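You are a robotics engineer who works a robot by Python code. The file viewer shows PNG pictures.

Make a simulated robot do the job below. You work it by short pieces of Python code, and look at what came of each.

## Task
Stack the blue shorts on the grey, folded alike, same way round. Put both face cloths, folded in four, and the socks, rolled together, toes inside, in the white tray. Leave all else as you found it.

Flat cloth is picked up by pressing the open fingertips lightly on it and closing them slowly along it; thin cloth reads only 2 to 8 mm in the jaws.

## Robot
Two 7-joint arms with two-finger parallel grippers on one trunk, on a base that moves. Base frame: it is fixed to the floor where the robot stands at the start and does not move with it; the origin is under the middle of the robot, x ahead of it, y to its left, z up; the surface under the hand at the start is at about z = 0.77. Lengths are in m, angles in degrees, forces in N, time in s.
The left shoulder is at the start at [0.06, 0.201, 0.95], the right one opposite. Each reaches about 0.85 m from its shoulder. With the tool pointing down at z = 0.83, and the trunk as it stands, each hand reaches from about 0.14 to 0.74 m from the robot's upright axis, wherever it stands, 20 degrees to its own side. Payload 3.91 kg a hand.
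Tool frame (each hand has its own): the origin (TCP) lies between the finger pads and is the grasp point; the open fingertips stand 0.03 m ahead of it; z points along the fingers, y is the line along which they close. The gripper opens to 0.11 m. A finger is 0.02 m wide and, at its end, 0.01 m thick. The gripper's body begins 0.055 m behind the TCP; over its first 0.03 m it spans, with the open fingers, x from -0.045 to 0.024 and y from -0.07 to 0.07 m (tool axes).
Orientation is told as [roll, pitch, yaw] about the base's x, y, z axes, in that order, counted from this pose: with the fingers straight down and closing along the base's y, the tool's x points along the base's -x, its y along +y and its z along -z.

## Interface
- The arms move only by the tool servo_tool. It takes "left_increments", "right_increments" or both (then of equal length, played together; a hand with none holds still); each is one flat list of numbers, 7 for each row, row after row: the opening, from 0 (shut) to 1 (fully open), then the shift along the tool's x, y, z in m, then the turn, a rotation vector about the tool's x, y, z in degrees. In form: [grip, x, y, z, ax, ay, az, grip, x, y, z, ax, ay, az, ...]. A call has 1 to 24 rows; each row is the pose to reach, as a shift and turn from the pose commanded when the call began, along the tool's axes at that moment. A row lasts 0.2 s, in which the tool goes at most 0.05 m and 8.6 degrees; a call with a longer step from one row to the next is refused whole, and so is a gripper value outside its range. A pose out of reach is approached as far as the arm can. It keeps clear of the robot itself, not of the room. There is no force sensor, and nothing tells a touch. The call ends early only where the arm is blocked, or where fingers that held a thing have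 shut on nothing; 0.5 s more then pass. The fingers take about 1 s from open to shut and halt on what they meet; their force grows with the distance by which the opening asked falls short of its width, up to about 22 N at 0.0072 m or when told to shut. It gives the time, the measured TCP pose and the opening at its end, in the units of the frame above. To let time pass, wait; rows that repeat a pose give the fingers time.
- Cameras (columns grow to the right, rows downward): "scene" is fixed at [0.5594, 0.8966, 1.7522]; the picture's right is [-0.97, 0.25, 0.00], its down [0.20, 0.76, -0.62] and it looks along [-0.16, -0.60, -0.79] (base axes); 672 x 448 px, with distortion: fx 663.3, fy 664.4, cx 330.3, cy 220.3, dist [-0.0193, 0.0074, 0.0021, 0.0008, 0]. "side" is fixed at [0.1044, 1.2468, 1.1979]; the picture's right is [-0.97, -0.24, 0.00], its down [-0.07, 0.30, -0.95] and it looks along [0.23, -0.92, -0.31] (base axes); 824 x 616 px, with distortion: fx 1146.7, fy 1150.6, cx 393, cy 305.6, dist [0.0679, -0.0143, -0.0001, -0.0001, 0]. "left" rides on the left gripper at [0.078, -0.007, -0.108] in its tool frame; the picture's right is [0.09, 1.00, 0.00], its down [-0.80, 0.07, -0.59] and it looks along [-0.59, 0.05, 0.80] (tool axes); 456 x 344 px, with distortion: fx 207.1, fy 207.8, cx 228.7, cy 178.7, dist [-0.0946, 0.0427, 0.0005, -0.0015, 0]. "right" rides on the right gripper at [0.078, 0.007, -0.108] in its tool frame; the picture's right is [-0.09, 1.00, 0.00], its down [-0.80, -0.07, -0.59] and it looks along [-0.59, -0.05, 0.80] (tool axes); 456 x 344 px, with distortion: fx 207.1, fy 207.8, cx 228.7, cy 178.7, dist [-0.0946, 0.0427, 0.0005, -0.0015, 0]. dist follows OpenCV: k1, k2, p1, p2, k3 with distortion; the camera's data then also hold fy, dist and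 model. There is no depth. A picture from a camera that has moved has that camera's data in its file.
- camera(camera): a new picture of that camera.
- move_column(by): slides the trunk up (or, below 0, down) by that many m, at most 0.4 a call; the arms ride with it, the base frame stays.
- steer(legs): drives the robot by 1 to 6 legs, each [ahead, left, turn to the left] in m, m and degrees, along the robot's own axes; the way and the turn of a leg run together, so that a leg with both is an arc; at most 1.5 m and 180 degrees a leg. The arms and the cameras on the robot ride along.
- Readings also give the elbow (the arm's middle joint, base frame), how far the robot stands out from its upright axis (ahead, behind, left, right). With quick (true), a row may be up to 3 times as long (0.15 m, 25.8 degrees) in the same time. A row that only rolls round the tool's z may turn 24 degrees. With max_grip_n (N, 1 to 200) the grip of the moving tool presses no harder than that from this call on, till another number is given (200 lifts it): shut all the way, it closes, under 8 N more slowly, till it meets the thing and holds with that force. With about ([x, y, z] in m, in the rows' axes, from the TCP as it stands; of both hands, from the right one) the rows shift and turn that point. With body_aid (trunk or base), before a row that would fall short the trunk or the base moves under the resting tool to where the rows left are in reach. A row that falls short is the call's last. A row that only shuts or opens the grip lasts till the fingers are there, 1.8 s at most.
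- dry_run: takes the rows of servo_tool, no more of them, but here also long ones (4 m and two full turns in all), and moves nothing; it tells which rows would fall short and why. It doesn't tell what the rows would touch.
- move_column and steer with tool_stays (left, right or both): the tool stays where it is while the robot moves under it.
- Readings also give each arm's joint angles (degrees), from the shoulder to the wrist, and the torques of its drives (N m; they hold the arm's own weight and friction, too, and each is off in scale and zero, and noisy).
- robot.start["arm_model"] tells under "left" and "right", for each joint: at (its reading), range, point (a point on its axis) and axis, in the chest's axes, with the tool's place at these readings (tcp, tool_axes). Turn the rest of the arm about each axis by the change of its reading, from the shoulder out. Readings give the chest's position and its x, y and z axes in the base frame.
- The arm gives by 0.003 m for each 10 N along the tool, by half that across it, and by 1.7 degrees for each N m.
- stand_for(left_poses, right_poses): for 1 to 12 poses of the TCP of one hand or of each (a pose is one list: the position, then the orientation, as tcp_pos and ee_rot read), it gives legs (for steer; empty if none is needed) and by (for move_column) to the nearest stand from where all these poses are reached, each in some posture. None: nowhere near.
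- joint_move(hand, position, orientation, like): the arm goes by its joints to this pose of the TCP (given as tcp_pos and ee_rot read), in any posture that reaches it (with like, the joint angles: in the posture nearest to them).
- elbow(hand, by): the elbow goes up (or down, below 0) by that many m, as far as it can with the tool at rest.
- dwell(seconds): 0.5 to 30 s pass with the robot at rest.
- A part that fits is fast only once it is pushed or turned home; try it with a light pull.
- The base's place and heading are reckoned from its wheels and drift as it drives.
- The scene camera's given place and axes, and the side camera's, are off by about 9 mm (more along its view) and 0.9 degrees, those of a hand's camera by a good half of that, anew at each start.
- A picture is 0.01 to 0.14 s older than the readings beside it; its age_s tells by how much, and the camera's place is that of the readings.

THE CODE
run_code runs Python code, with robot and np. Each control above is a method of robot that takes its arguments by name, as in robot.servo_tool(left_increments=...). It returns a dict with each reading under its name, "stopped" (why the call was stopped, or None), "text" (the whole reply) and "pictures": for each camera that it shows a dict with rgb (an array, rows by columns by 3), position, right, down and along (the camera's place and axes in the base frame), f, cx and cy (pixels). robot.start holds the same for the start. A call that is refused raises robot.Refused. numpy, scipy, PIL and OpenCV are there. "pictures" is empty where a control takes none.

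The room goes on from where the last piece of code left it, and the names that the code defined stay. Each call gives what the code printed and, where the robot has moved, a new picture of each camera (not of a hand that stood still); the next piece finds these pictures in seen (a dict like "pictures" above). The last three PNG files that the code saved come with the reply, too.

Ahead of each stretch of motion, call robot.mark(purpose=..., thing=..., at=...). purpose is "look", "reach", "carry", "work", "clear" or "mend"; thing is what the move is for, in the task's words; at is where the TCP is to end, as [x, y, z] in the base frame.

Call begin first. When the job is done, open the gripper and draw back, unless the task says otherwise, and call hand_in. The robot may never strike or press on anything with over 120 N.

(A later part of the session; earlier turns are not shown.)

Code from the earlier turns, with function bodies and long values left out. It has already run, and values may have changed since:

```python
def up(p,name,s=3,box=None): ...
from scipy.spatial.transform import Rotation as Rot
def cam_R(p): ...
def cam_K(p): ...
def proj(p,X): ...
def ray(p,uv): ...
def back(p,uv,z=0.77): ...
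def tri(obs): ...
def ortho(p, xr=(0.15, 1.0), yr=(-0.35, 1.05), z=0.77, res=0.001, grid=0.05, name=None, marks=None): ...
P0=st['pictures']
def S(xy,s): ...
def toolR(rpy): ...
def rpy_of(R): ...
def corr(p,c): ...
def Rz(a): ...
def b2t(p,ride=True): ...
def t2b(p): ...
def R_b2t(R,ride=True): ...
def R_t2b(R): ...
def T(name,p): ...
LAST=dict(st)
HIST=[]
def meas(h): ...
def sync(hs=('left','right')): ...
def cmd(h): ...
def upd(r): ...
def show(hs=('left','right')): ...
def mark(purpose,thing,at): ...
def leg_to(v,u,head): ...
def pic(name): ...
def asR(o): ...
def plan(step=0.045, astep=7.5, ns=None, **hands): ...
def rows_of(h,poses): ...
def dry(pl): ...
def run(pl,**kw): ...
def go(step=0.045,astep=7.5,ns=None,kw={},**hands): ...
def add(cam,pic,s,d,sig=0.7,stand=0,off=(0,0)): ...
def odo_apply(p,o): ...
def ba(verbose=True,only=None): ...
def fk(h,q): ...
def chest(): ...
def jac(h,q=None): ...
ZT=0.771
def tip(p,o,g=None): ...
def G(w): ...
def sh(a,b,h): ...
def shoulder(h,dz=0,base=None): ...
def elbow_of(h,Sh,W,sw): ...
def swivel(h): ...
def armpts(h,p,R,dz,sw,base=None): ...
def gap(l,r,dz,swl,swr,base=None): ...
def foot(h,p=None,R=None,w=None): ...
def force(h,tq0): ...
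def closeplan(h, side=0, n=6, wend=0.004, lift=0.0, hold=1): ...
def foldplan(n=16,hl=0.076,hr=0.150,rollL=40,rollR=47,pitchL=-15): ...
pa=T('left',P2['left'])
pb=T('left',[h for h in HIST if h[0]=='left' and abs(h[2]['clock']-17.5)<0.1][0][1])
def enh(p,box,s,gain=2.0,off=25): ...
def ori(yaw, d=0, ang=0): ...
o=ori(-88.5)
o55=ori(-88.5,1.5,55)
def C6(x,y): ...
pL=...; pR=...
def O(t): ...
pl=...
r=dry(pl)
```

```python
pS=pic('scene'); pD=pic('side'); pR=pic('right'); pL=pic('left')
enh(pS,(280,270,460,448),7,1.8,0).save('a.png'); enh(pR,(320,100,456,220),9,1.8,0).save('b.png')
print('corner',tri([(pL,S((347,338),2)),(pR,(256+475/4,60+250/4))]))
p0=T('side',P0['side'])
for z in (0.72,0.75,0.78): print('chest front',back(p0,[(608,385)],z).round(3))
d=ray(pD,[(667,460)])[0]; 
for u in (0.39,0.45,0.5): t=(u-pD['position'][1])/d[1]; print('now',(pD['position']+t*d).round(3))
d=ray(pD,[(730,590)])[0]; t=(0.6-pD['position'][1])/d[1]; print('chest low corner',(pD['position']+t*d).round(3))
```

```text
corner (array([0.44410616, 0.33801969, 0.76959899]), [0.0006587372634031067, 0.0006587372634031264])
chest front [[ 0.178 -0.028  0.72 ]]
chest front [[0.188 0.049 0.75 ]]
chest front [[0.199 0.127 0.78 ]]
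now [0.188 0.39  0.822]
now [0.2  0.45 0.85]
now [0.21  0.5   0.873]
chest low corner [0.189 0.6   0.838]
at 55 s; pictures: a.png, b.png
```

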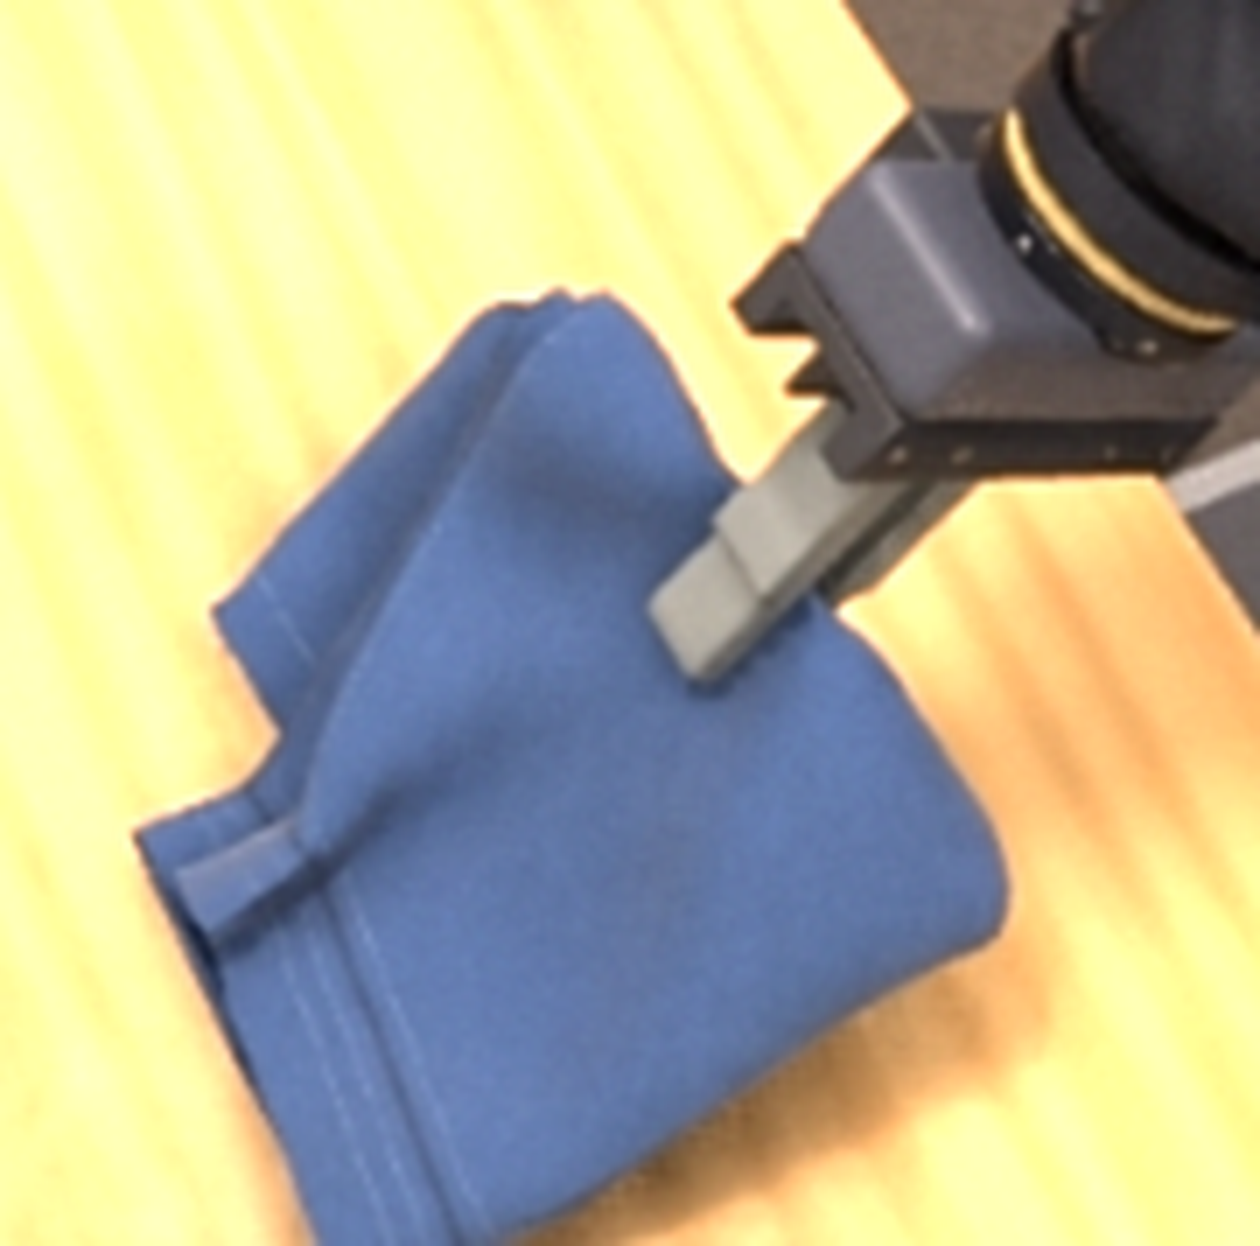

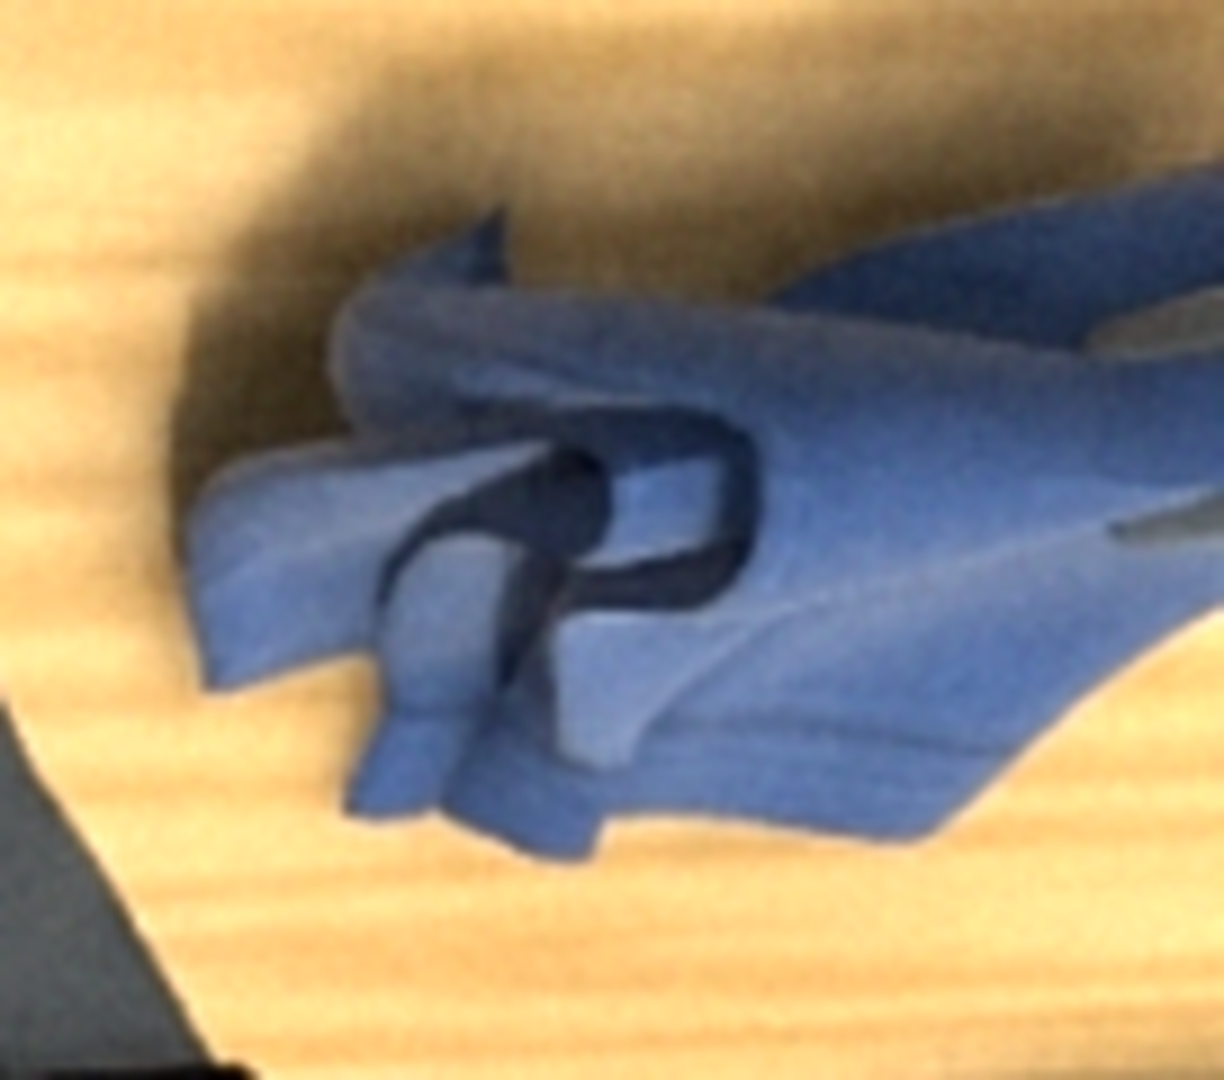

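```python
def CR(x,y,s,o): return (o[0]+(x+.5)/s-.5,o[1]+(y+.5)/s-.5)
print('outer apex',tri([(pS,CR(600,298,7,(280,270))),(pR,CR(760,480,9,(320,100)))]),tri([(pD,(335,366)),(pR,CR(760,480,9,(320,100)))]))
print('inner apex',tri([(pS,CR(562,291,7,(280,270))),(pR,CR(610,490,9,(320,100)))]))
print('inner hem corner',tri([(pS,CR(213,610,7,(280,270))),(pR,CR(205,690,9,(320,100)))]))
print('waist corner',tri([(pS,CR(135,835,7,(280,270))),(pR,CR(347,812,9,(320,100)))]))
print('left end',tri([(pS,CR(1000,925,7,(280,270))),(pD,(364,501))]))
for nm,px in (('near face',(600,295)),('near face2',(780,312)),('far face',(700,612)),('far face2',(900,585))):
    d=ray(pR,[CR(*px,9,(320,100))])[0]
    print(nm,[ (pR['position']+d*(u-pR['position'][1])/d[1]).round(3).tolist() for u in (0.30,0.32)])
p,R=meas('left'); print('left tip',p+0.03*R[:,2])
```

```text
outer apex (array([0.44124181, 0.31536115, 0.86365471]), [5.5368207370011966e-05, 5.5368207370054175e-05]) (array([0.44666746, 0.31751241, 0.86316732]), [0.004417461208493929, 0.00441746120849373])
inner apex (array([0.44615274, 0.30492378, 0.85453115]), [0.0009663985331172979, 0.0009663985331174187])
inner hem corner (array([0.5340358 , 0.30696828, 0.776551  ]), [0.00032260916049858254, 0.00032260916049862623])
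waist corner (array([0.57171643, 0.34817667, 0.77134354]), [6.857473266967959e-06, 6.857473267007141e-06])
left end (array([0.41688535, 0.4636188 , 0.81652183]), [0.002588368342969302, 0.0025883683429692374])
near face [[0.424, 0.3, 0.846], [0.436, 0.32, 0.821]]
near face2 [[0.414, 0.3, 0.873], [0.425, 0.32, 0.851]]
far face [[0.449, 0.3, 0.88], [0.464, 0.32, 0.859]]
far face2 [[0.432, 0.3, 0.901], [0.445, 0.32, 0.883]]
left tip [0.45156791 0.390817   0.84272433]
at 55 s; pictures: none, as the robot has not moved
```

```python
AL=36
def OR(t): 
    ax=np.array([np.sin(np.radians(1.5)),-np.cos(np.radians(1.5)),0]); return Rot.from_rotvec(ax*np.radians(t)).as_matrix()@ori(91.5,91.5,AL)
Rg=OR(36); tg=np.array([0.455,0.332,0.839])
pl=plan(step=[0.04,0.02],astep=8.4,right=[tip(tg-0.085*Rg[:,2],Rg,G(0.085)),tip(tg,Rg)]); r=dry(pl)
print(Rg.round(2))
if 'every row' in r['text']:
    mark('reach','blue shorts',tg-0.03*Rg[:,2]); run(pl); show()
    up(pic('side'),'a.png',4,(100,300,480,600)); up(pic('right'),'b.png',3); enh(pic('scene'),(260,240,460,448),5,1.5,0).save('c.png')
```

```text
DRY n=19: every row is in reach
[[ 0.37 -0.81  0.46]
 [-0.8  -0.02  0.6 ]
 [-0.48 -0.59 -0.65]]
left p [0.4334 0.3911 0.8664] rpy [ 38.2  -0.1 -88.7] w 0.009 err mm [-0.1  1.6 -0.2] q [-36.7, 46.6, 1.8, 120.8, -103.8, 39.5, 41.3] tq [-3.59, -11.8, 2.06, -4.06, -0.3, 0.59, 0.26] elb [0.255 0.538 1.298]
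right p [0.4399 0.3131 0.8593] rpy [-42.  -28.6 114.7] w 0.0835 err mm [-1.3 -0.9  0.7] q [19.0, 38.9, 18.6, 127.7, -46.3, -16.4, -68.0] tq [-3.17, -11.65, 4.05, -1.84, 0.05, -0.6, -0.06] elb [0.26  0.039 1.253]
t 58.9 stopped None base [-0.     0.392] 0.1 chest z 1.0295 out [0.5, 0.29, 0.3, 0.43]
at 59 s; pictures: scene, right, side, a.png, b.png, c.png
```

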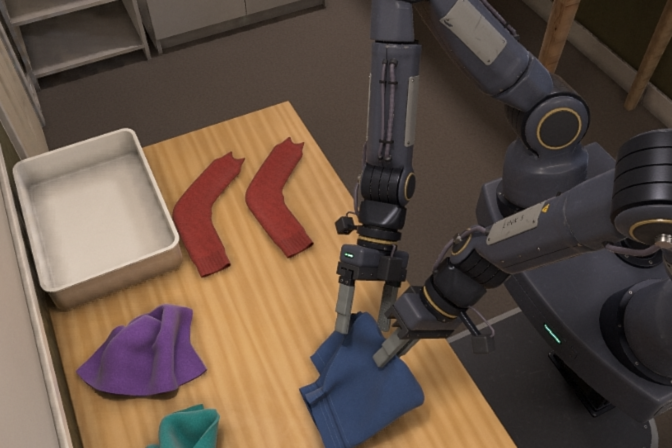

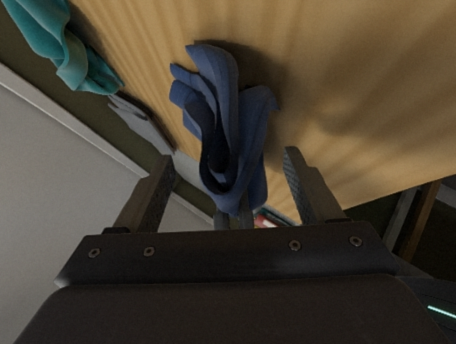

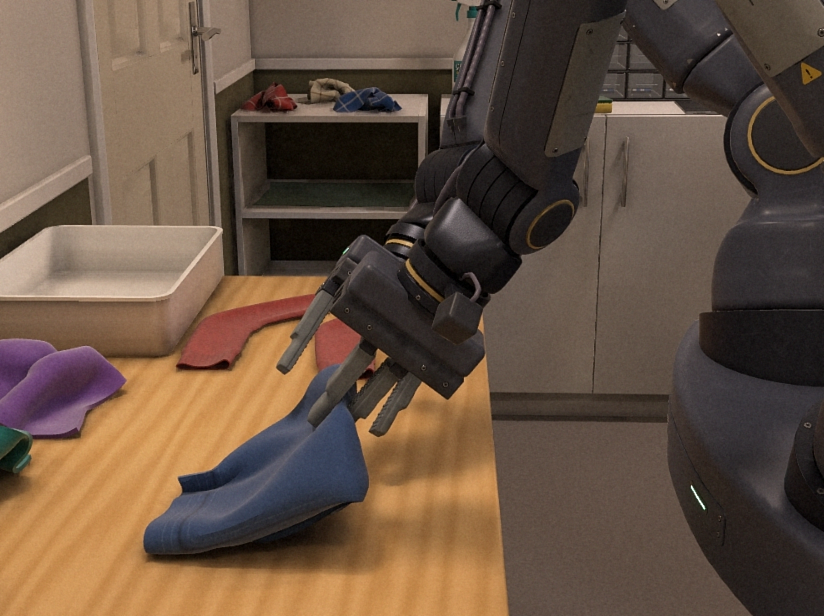

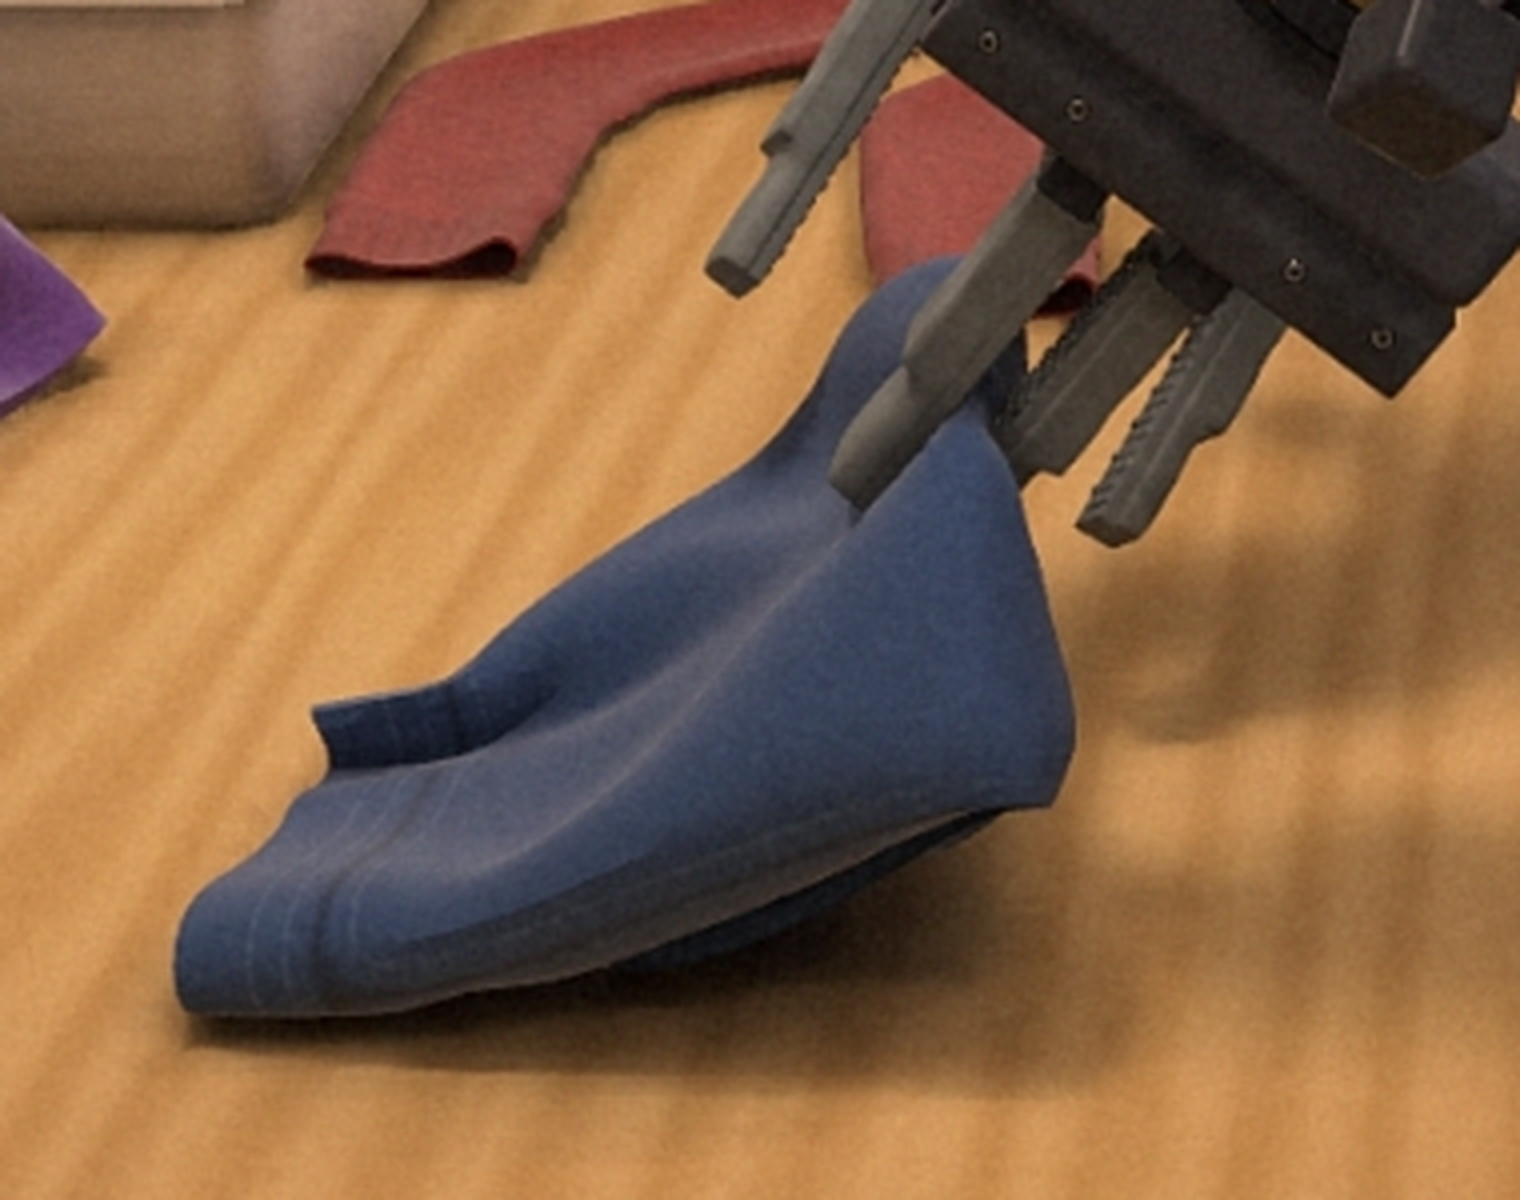

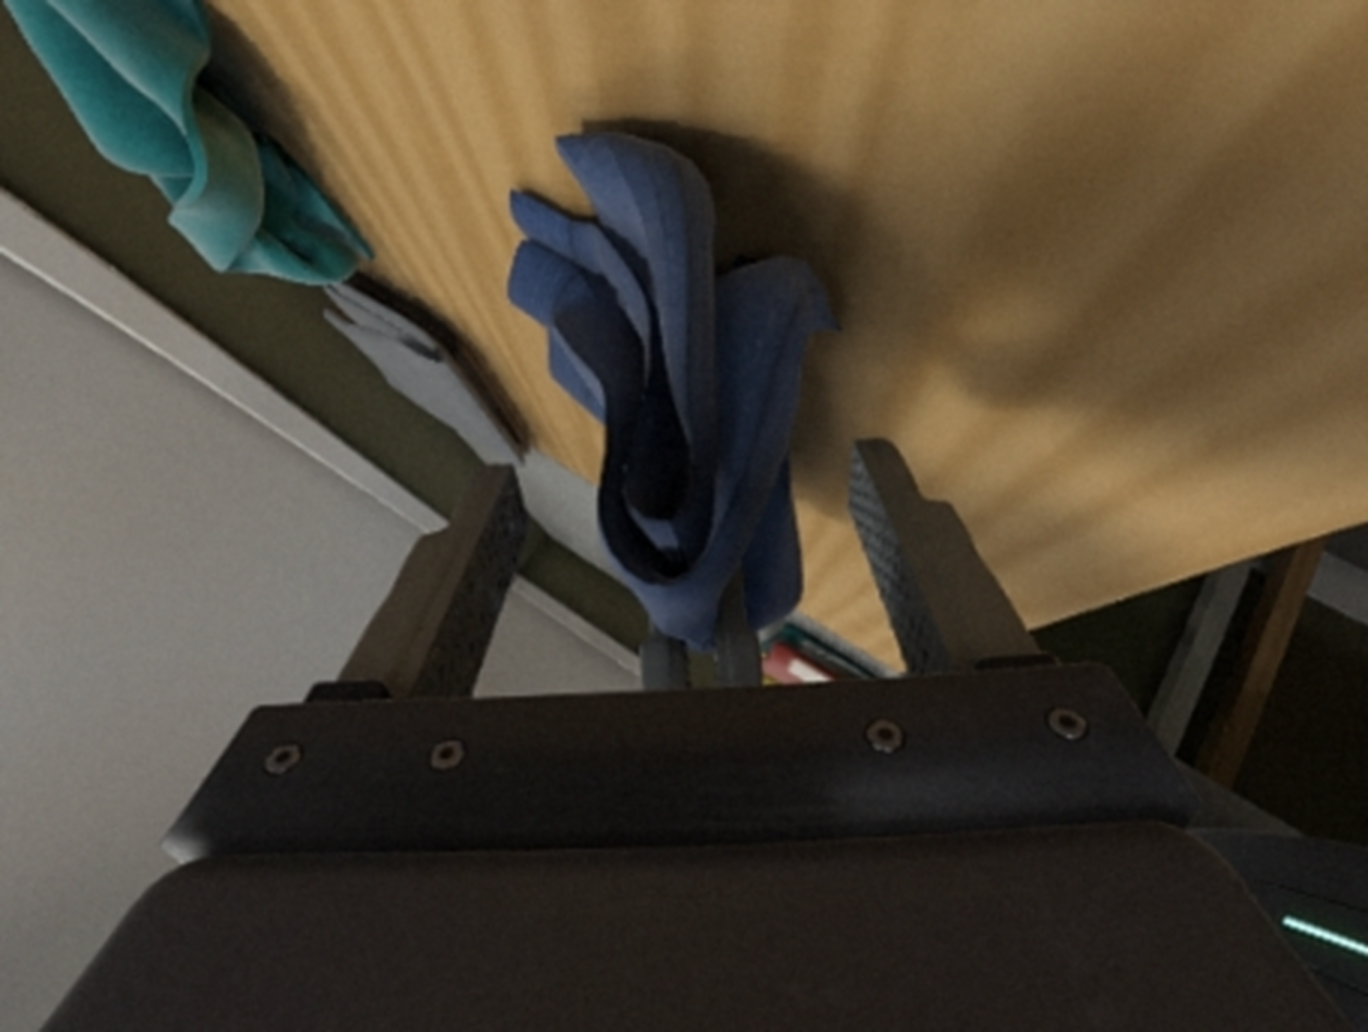

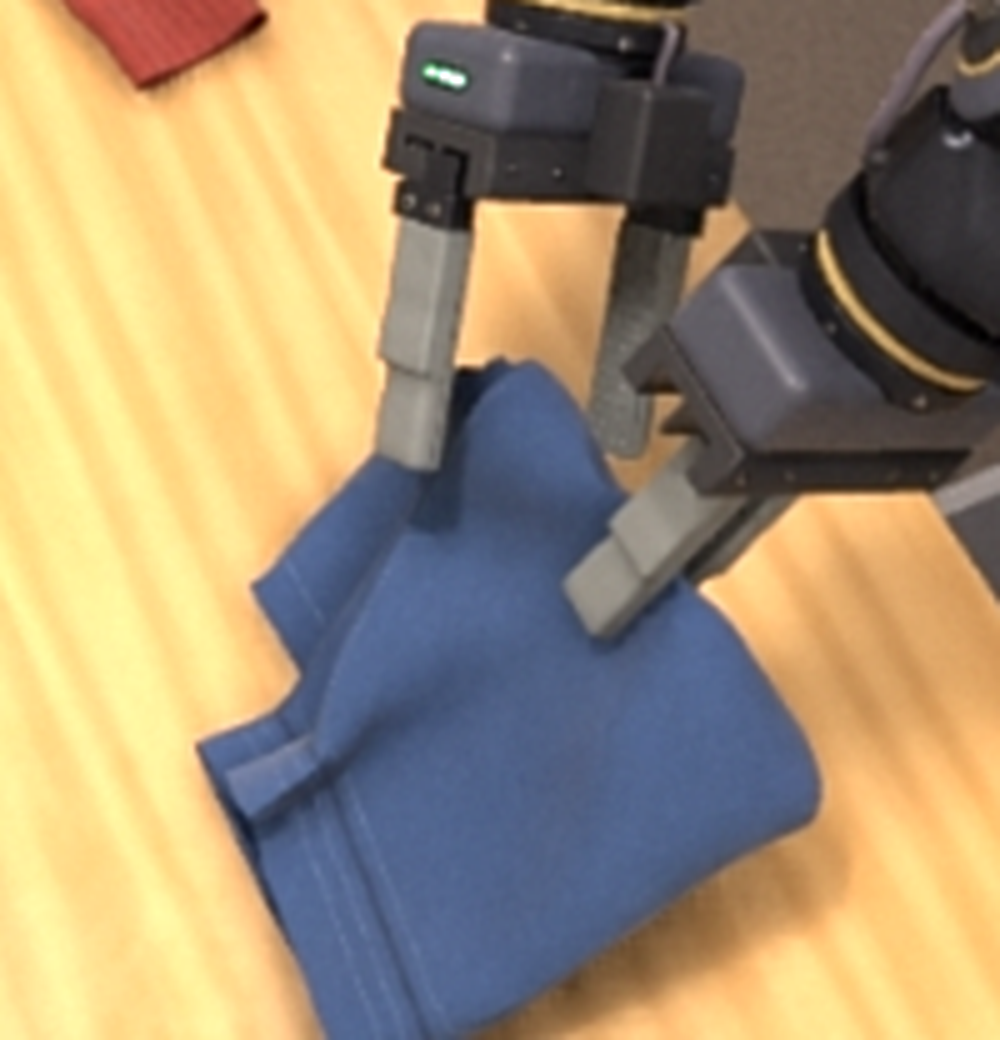

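```python
run({'right':closeplan('right',0,n=5)}); show(['right'])
up(pic('right'),'a.png',3)
pl_,Rl_=cmd('left'); pr_,Rr_=cmd('right'); TL0=pl_+0.03*Rl_[:,2]; 
def axR(t): return Rot.from_rotvec(np.array([np.sin(np.radians(1.5)),-np.cos(np.radians(1.5)),0])*np.radians(t)).as_matrix()
def pair(P,t,gl=None,gr=None):
    A=axR(t-38); P=np.array(P,float)
    return (P+A@(pl_-TL0),A@Rl_,gl),(P+A@(pr_-TL0),A@Rr_,gr)
def pairplan(wps,**kw):
    ws=[pair(*w) for w in wps]; return plan(left=[w[0] for w in ws],right=[w[1] for w in ws],**kw)
if LAST['right_width']>0.005:
    pl=pairplan([([0.485,0.39,ZT+0.13],25),([0.56,0.42,ZT+0.19],12)],step=0.03,astep=6); r=dry(pl)
    if 'every row' in r['text']:
        mark('carry','blue shorts',[0.555,0.42,0.99]); run(pl); show()
        up(pic('side'),'b.png',3,(0,180,400,580)); up(pic('right'),'c.png',3)
```

```text
right p [0.4397 0.3133 0.8597] rpy [-42.3 -28.4 114.7] w 0.009 err mm [-1.5 -0.7  1.1] q [18.3, 38.8, 17.9, 127.9, -45.7, -17.0, -68.4] tq [-3.83, -11.22, 3.54, -1.78, -0.09, -0.7, -0.1] elb [0.26  0.041 1.254]
t 71.4 stopped None base [-0.     0.392] 0.1 chest z 1.0295 out [0.47, 0.29, 0.3, 0.43]
DRY n=7: every row is in reach
left p [0.5533 0.4207 0.9909] rpy [ 12.   -0.1 -88.6] w 0.0091 err mm [-0.4  0.9  0.6] q [-14.6, 44.2, 19.3, 76.9, -41.1, 65.5, -43.0] tq [-4.96, -14.49, 3.48, -6.03, -0.13, -0.16, 0.23] elb [0.287 0.624 1.278]
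right p [0.5559 0.3438 0.9824] rpy [-12.4 -35.4  99. ] w 0.0087 err mm [-1.4 -0.4  1.7] q [25.4, 51.8, 57.7, 83.7, -34.9, 53.9, -62.8] tq [-5.34, -14.35, 6.46, -3.69, 0.4, -0.44, -0.03] elb [0.299 0.015 1.187]
t 73.4 stopped None base [-0.     0.392] 0.1 chest z 1.0295 out [0.61, 0.29, 0.3, 0.46]
at 74 s; pictures: scene, right, left, side, a.png, b.png, c.png
```

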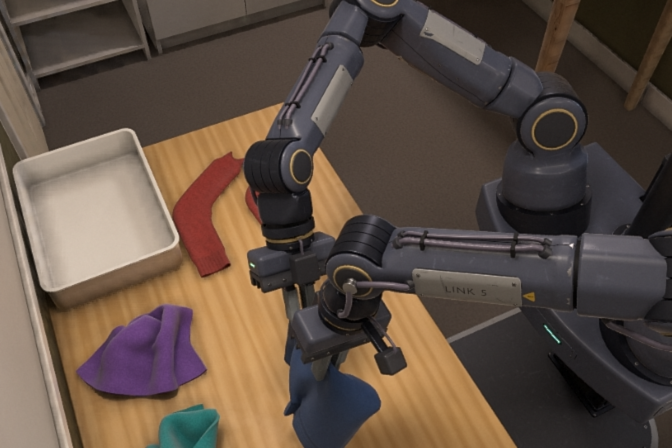

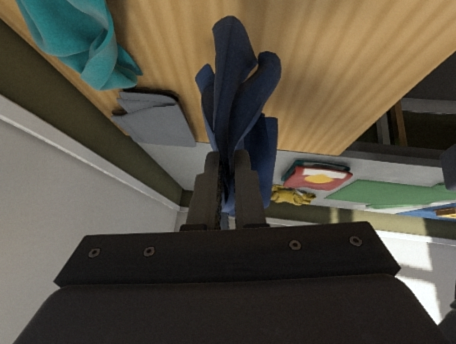

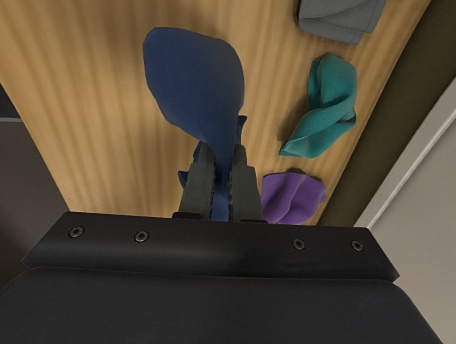

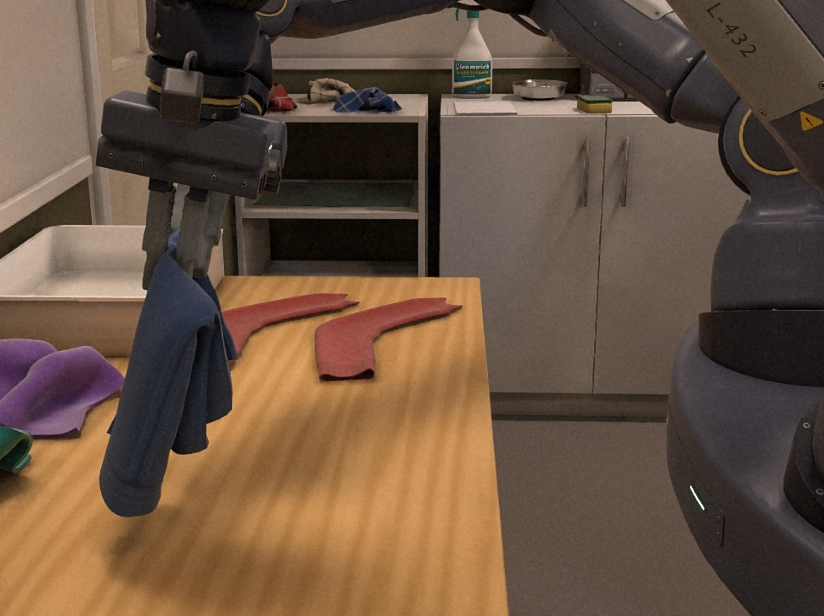

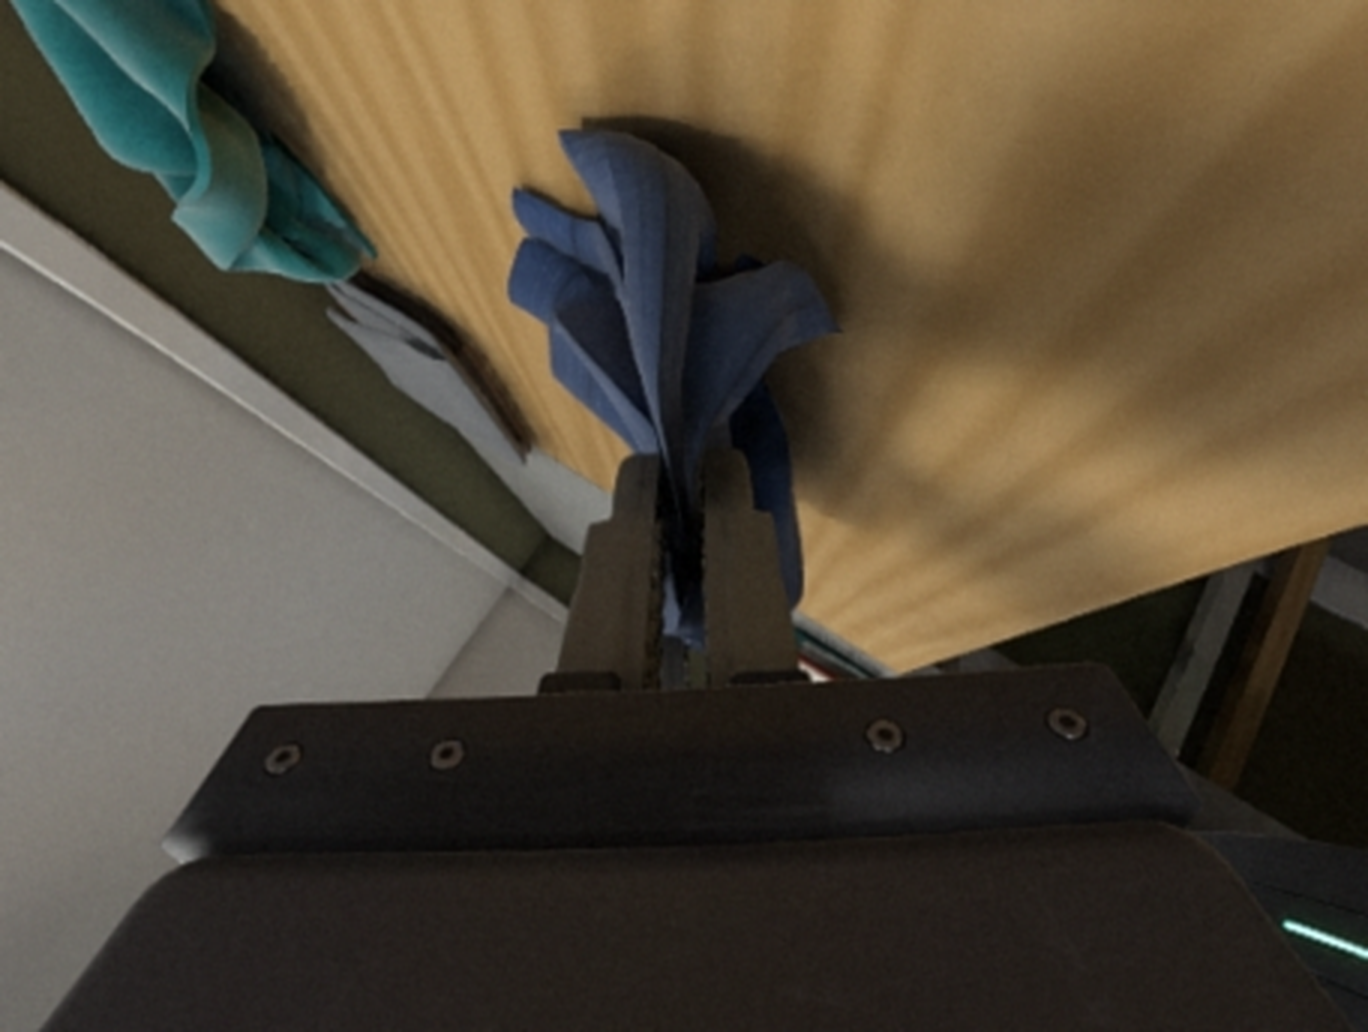

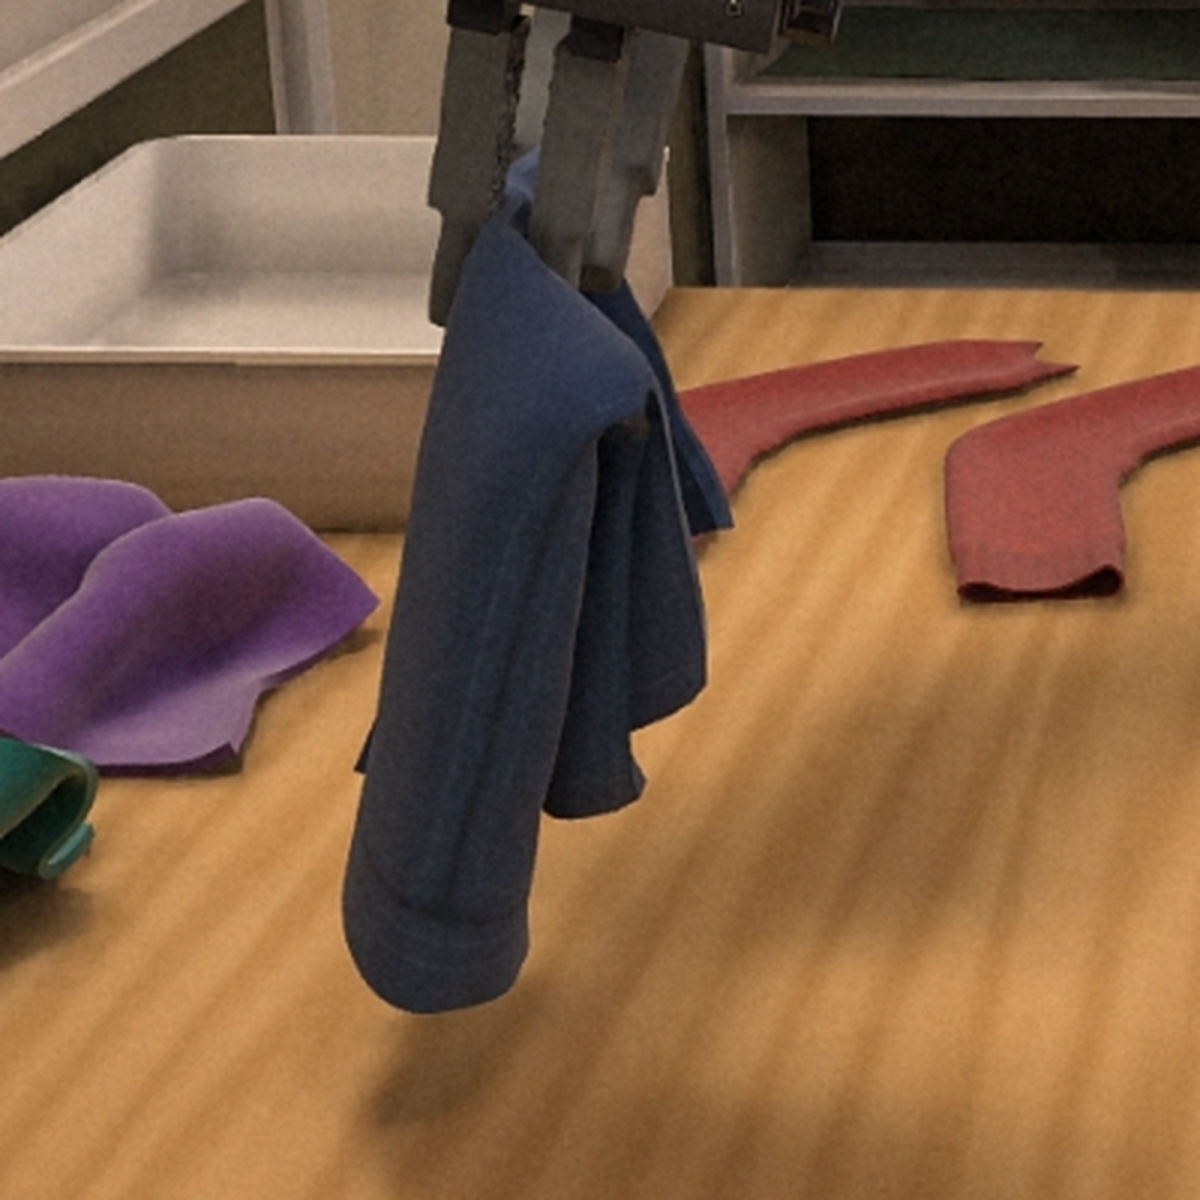

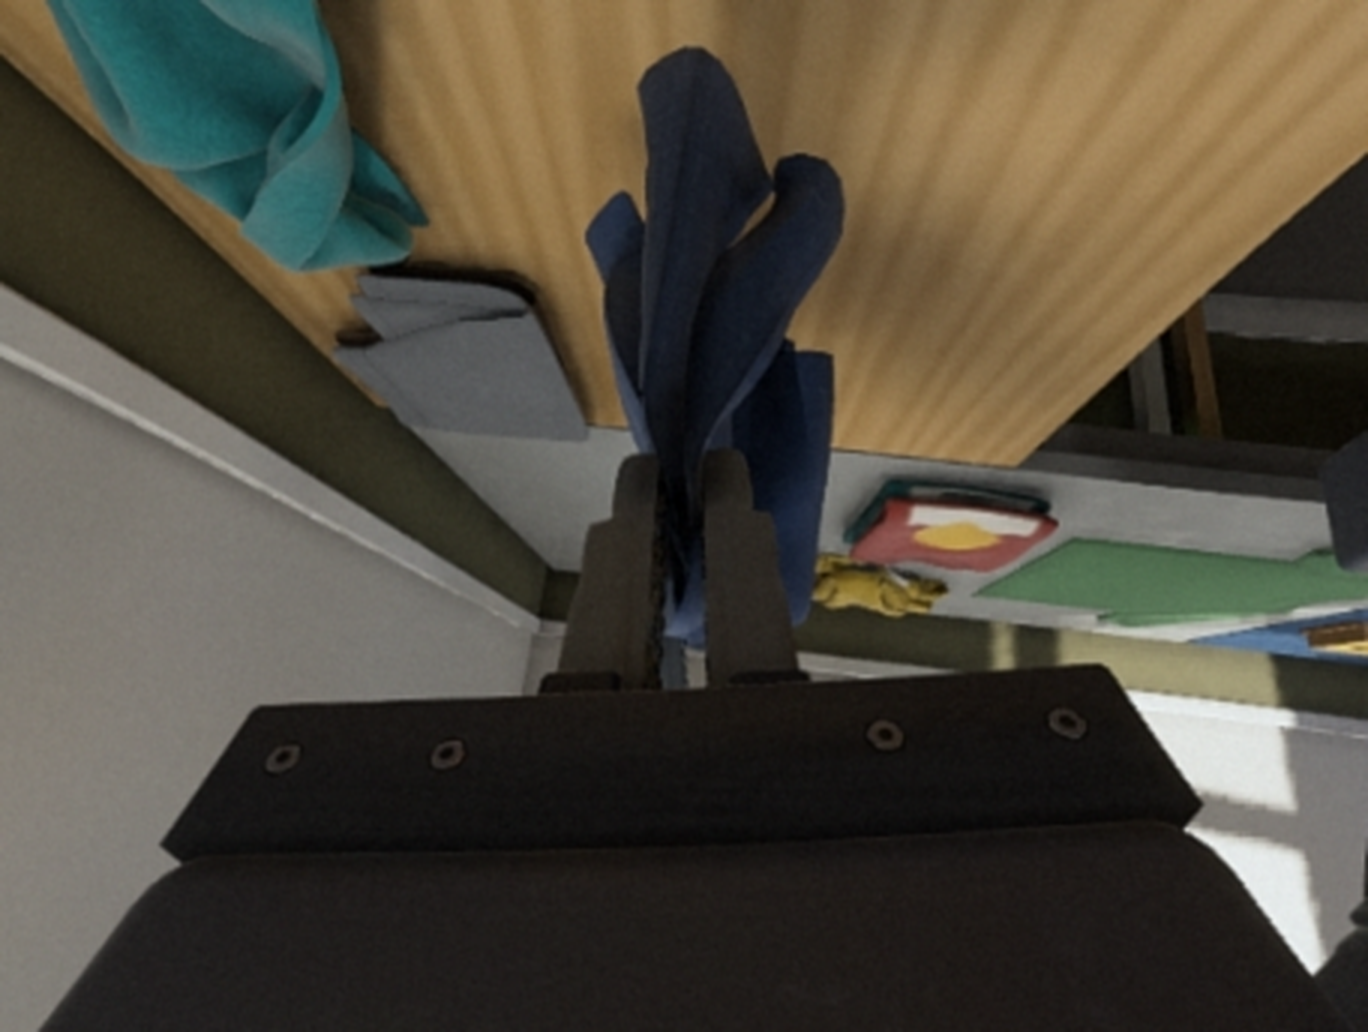

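```python
pRn=T('right',HIST[-1][1])
print('dado corner',tri([(pRn,S((535,623),3)),(pb,S((1283,540),3))]))
# wall from the rail's upper edge in two views
def plane_of(p,a,b):
    n=np.cross(ray(p,[a])[0],ray(p,[b])[0]); return n/np.linalg.norm(n),p['position']
def line2(A,B):
    d=np.cross(A[0],B[0]); d/=np.linalg.norm(d); X=np.linalg.solve(np.array([A[0],B[0],[0,1,0]]),[A[0]@A[1],B[0]@B[1],0.6]); return X.round(3),d.round(3)
pl38=T('left',[h for h in HIST if h[0]=='left' and abs(h[2]['clock']-37.9)<0.1][0][1])
print('rail low',line2(plane_of(pa,S((10,515),3),S((1360,598),3)),plane_of(pl38,S((724,5),3),S((699,310),3))))
print('rail top',line2(plane_of(pa,S((10,566),3),S((1360,640),3)),plane_of(pl38,S((812,5),3),S((748,430),3))))
print(robot.stand_for(left_poses=[list(t2b(pair([0.85,0.607,0.955],18)[0][0]))+list(rpy_of(R_t2b(pair([0.85,0.607,0.955],18)[0][1])))],right_poses=[list(t2b(pair([0.85,0.607,0.955],18)[1][0]))+list(rpy_of(R_t2b(pair([0.85,0.607,0.955],18)[1][1])))])['text'])
for base in ((0.14,0.39,0),(0.17,0.39,0),(0.15,0.38,8),(0.19,0.38,0)):
    l,r_=pair([0.85,0.607,0.955],18); print(base,[round(float(np.linalg.norm(x[0]-0.205*x[1][:,2]-shoulder(h,0.05,base))),3) for h,x in(('left',l),('right',r_))])
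```

```text
dado corner (array([0.87046805, 1.28596287, 0.87911582]), [0.01035220465991646, 0.01035220465991633])
rail low (array([1.03, 0.6 , 0.78]), array([ 0.719, -0.534, -0.444]))
rail top (array([0.842, 0.6  , 0.925]), array([-0.08 ,  0.996,  0.027]))
legs: [[0.375, -0.075, 0.0]]
by: 0.1
(0.14, 0.39, 0) [0.587, 0.646]
(0.17, 0.39, 0) [0.558, 0.618]
(0.15, 0.38, 8) [0.606, 0.611]
(0.19, 0.38, 0) [0.539, 0.603]
at 76 s; pictures: scene, side
```

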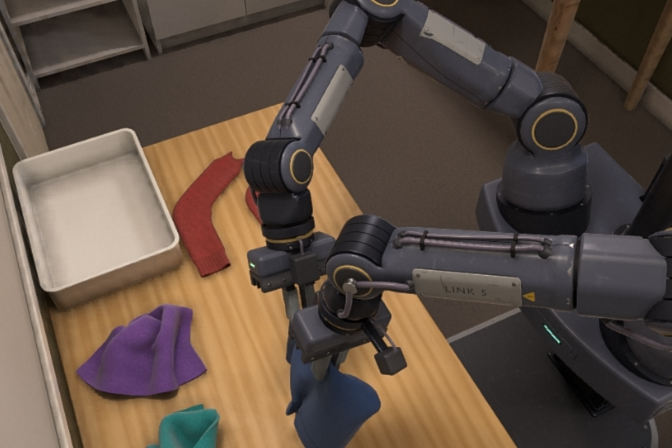

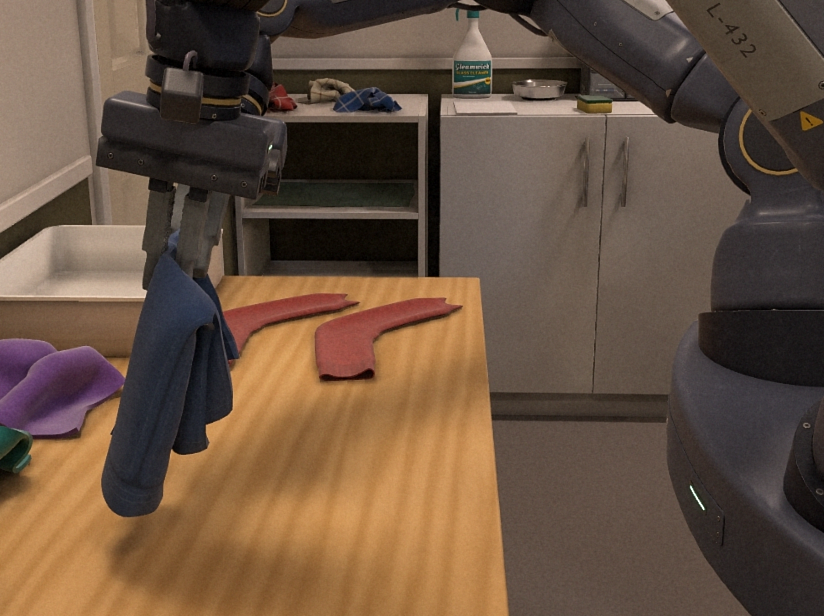

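```python
up(P0['scene'],'a.png',4,(0,130,120,448)); up(P0['side'],'b.png',6,(0,130,140,300))
sc0=T('scene',P0['scene']); sd0=T('side',P0['side'])
```

```text
at 76 s; pictures: a.png, b.png
```

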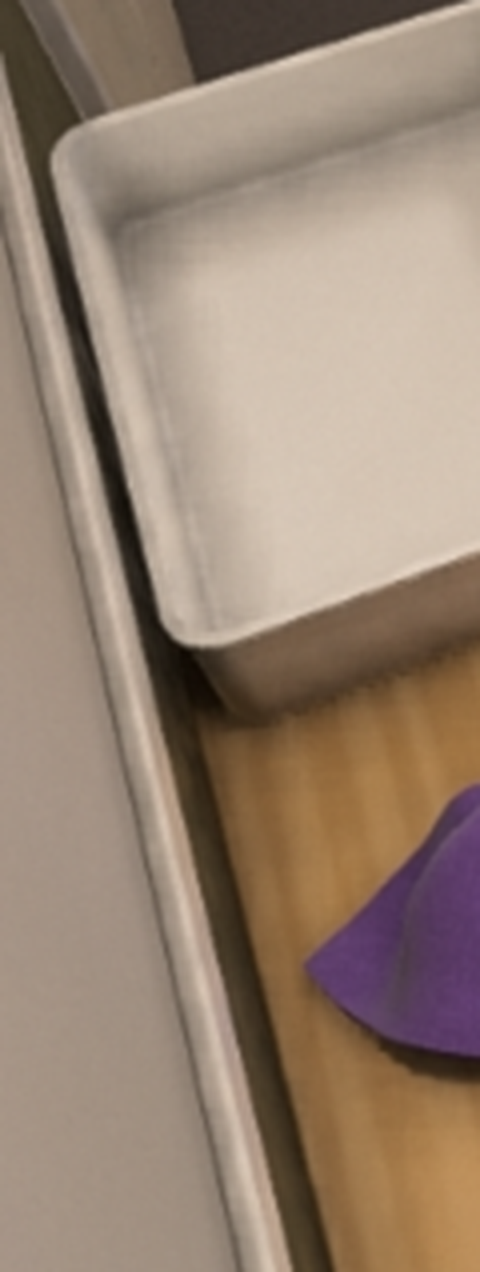

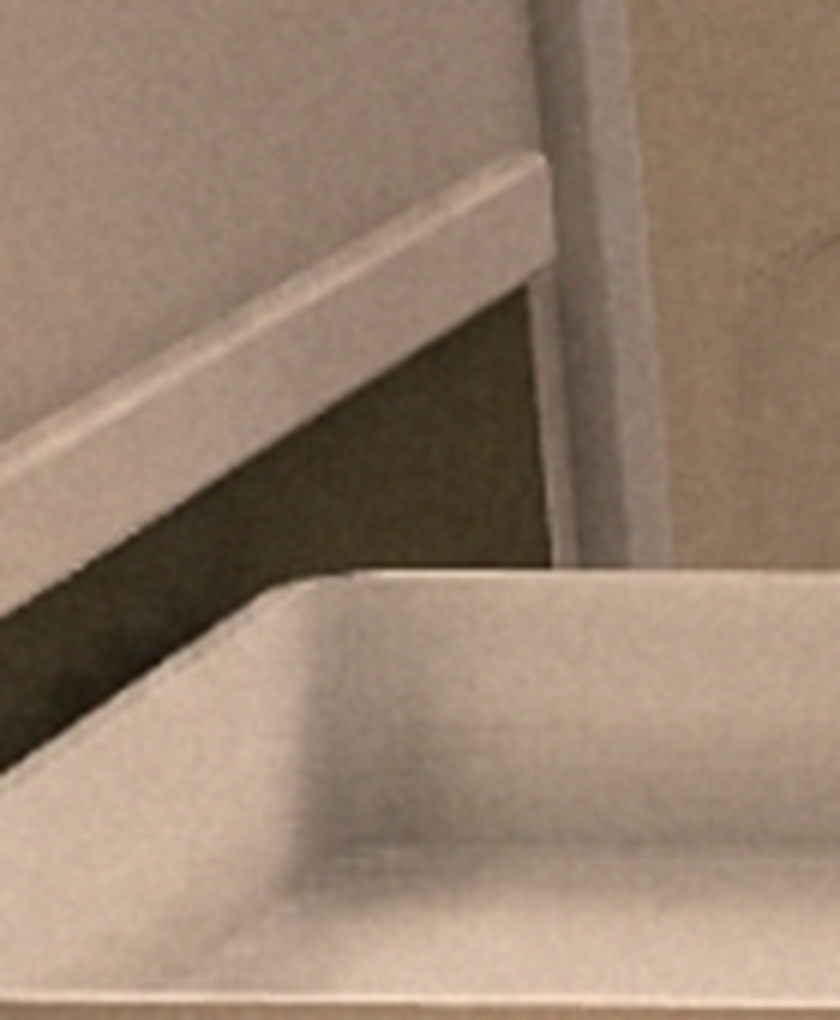

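```python
o_=(0,130)
A=plane_of(sc0,CR(2,230,4,o_),CR(238,1268,4,o_)); B=plane_of(sd0,CR(2,440,6,o_),CR(510,152,6,o_)); print('rail/wall junction',line2(A,B))
A2=plane_of(sc0,CR(2,70,4,o_),CR(293,1268,4,o_)); B2=plane_of(sd0,CR(2,620,6,o_),CR(545,268,6,o_)); print('rail low front',line2(A2,B2))
C2=plane_of(pa,S((10,515),3),S((1360,598),3)); print(line2(A2,C2))
for z in (0.83,0.85,0.87):
    print(z,back(sc0,[S(x,2.3) for x in [(300,296),(30,380),(108,672),(411,556)]],z).round(3).tolist(),back(sd0,[S(x,2) for x in [(445,455),(105,452),(340,598)]],z).round(3).tolist())
```

```text
rail/wall junction (array([0.906, 0.6  , 0.893]), array([-0.009,  1.   ,  0.001]))
rail low front (array([0.895, 0.6  , 0.86 ]), array([-0.01 ,  1.   , -0.004]))
(array([0.895, 0.6  , 0.865]), array([ 0.01 , -1.   ,  0.008]))
0.83 [[0.666, -0.281, 0.83], [0.897, -0.279, 0.83], [0.89, 0.041, 0.83], [0.662, 0.034, 0.83]] [[0.672, -0.304, 0.83], [0.903, -0.296, 0.83], [0.663, 0.026, 0.83]]
0.85 [[0.667, -0.259, 0.85], [0.893, -0.256, 0.85], [0.886, 0.056, 0.85], [0.663, 0.049, 0.85]] [[0.655, -0.222, 0.85], [0.873, -0.215, 0.85], [0.646, 0.09, 0.85]]
0.87 [[0.668, -0.236, 0.87], [0.889, -0.234, 0.87], [0.883, 0.072, 0.87], [0.664, 0.065, 0.87]] [[0.637, -0.14, 0.87], [0.843, -0.133, 0.87], [0.629, 0.154, 0.87]]
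at 76 s; pictures: none, as the robot has not moved
```

```python
mark('carry','blue shorts',[0.83,0.607,0.985])
upd(robot.move_column(by=0.06,tool_stays='both'))
r=upd(robot.steer(legs=[leg_to(0.165,0.38,0)])); print(r['stopped']); sync(); show()
ZG=0.795
LAY=[([0.79,0.58,ZG+0.19],16),([0.838,0.607,ZG+0.165],20),([0.838,0.607,ZG+0.14],20),([0.815,0.607,ZG+0.122],26),([0.795,0.607,ZG+0.105],32),([0.765,0.606,ZG+0.083],37),([0.738,0.606,ZG+0.055],44),([0.715,0.605,ZG+0.028],52)]
pl=pairplan(LAY,step=0.045,astep=8); dry(pl)
up(pic('left'),'a.png',2); up(pic('right'),'b.png',2)
```

```text
None
left p [0.7207 0.405  0.9898] rpy [ 12.   -0.1 -88.9] w 0.0091 err mm [0. 0. 0.] q [-13.3, 48.4, 17.2, 81.2, -44.3, 57.4, -39.6] tq [-5.63, -15.73, 4.06, -5.72, -0.05, -0.03, 0.29] elb [0.471 0.604 1.32 ]
right p [0.7228 0.3277 0.9821] rpy [-12.5 -35.4  98.7] w 0.0087 err mm [0. 0. 0.] q [26.9, 56.9, 54.7, 86.5, -39.0, 47.5, -63.8] tq [-5.5, -15.82, 6.6, -2.78, 0.47, -0.41, -0.09] elb [ 0.475 -0.005  1.219]
t 79.1 stopped None base [0.165 0.381] 0.1 chest z 1.0892 out [0.61, 0.29, 0.3, 0.47]
DRY n=13: every row is in reach
at 79 s; pictures: scene, right, left, side, a.png, b.png
```

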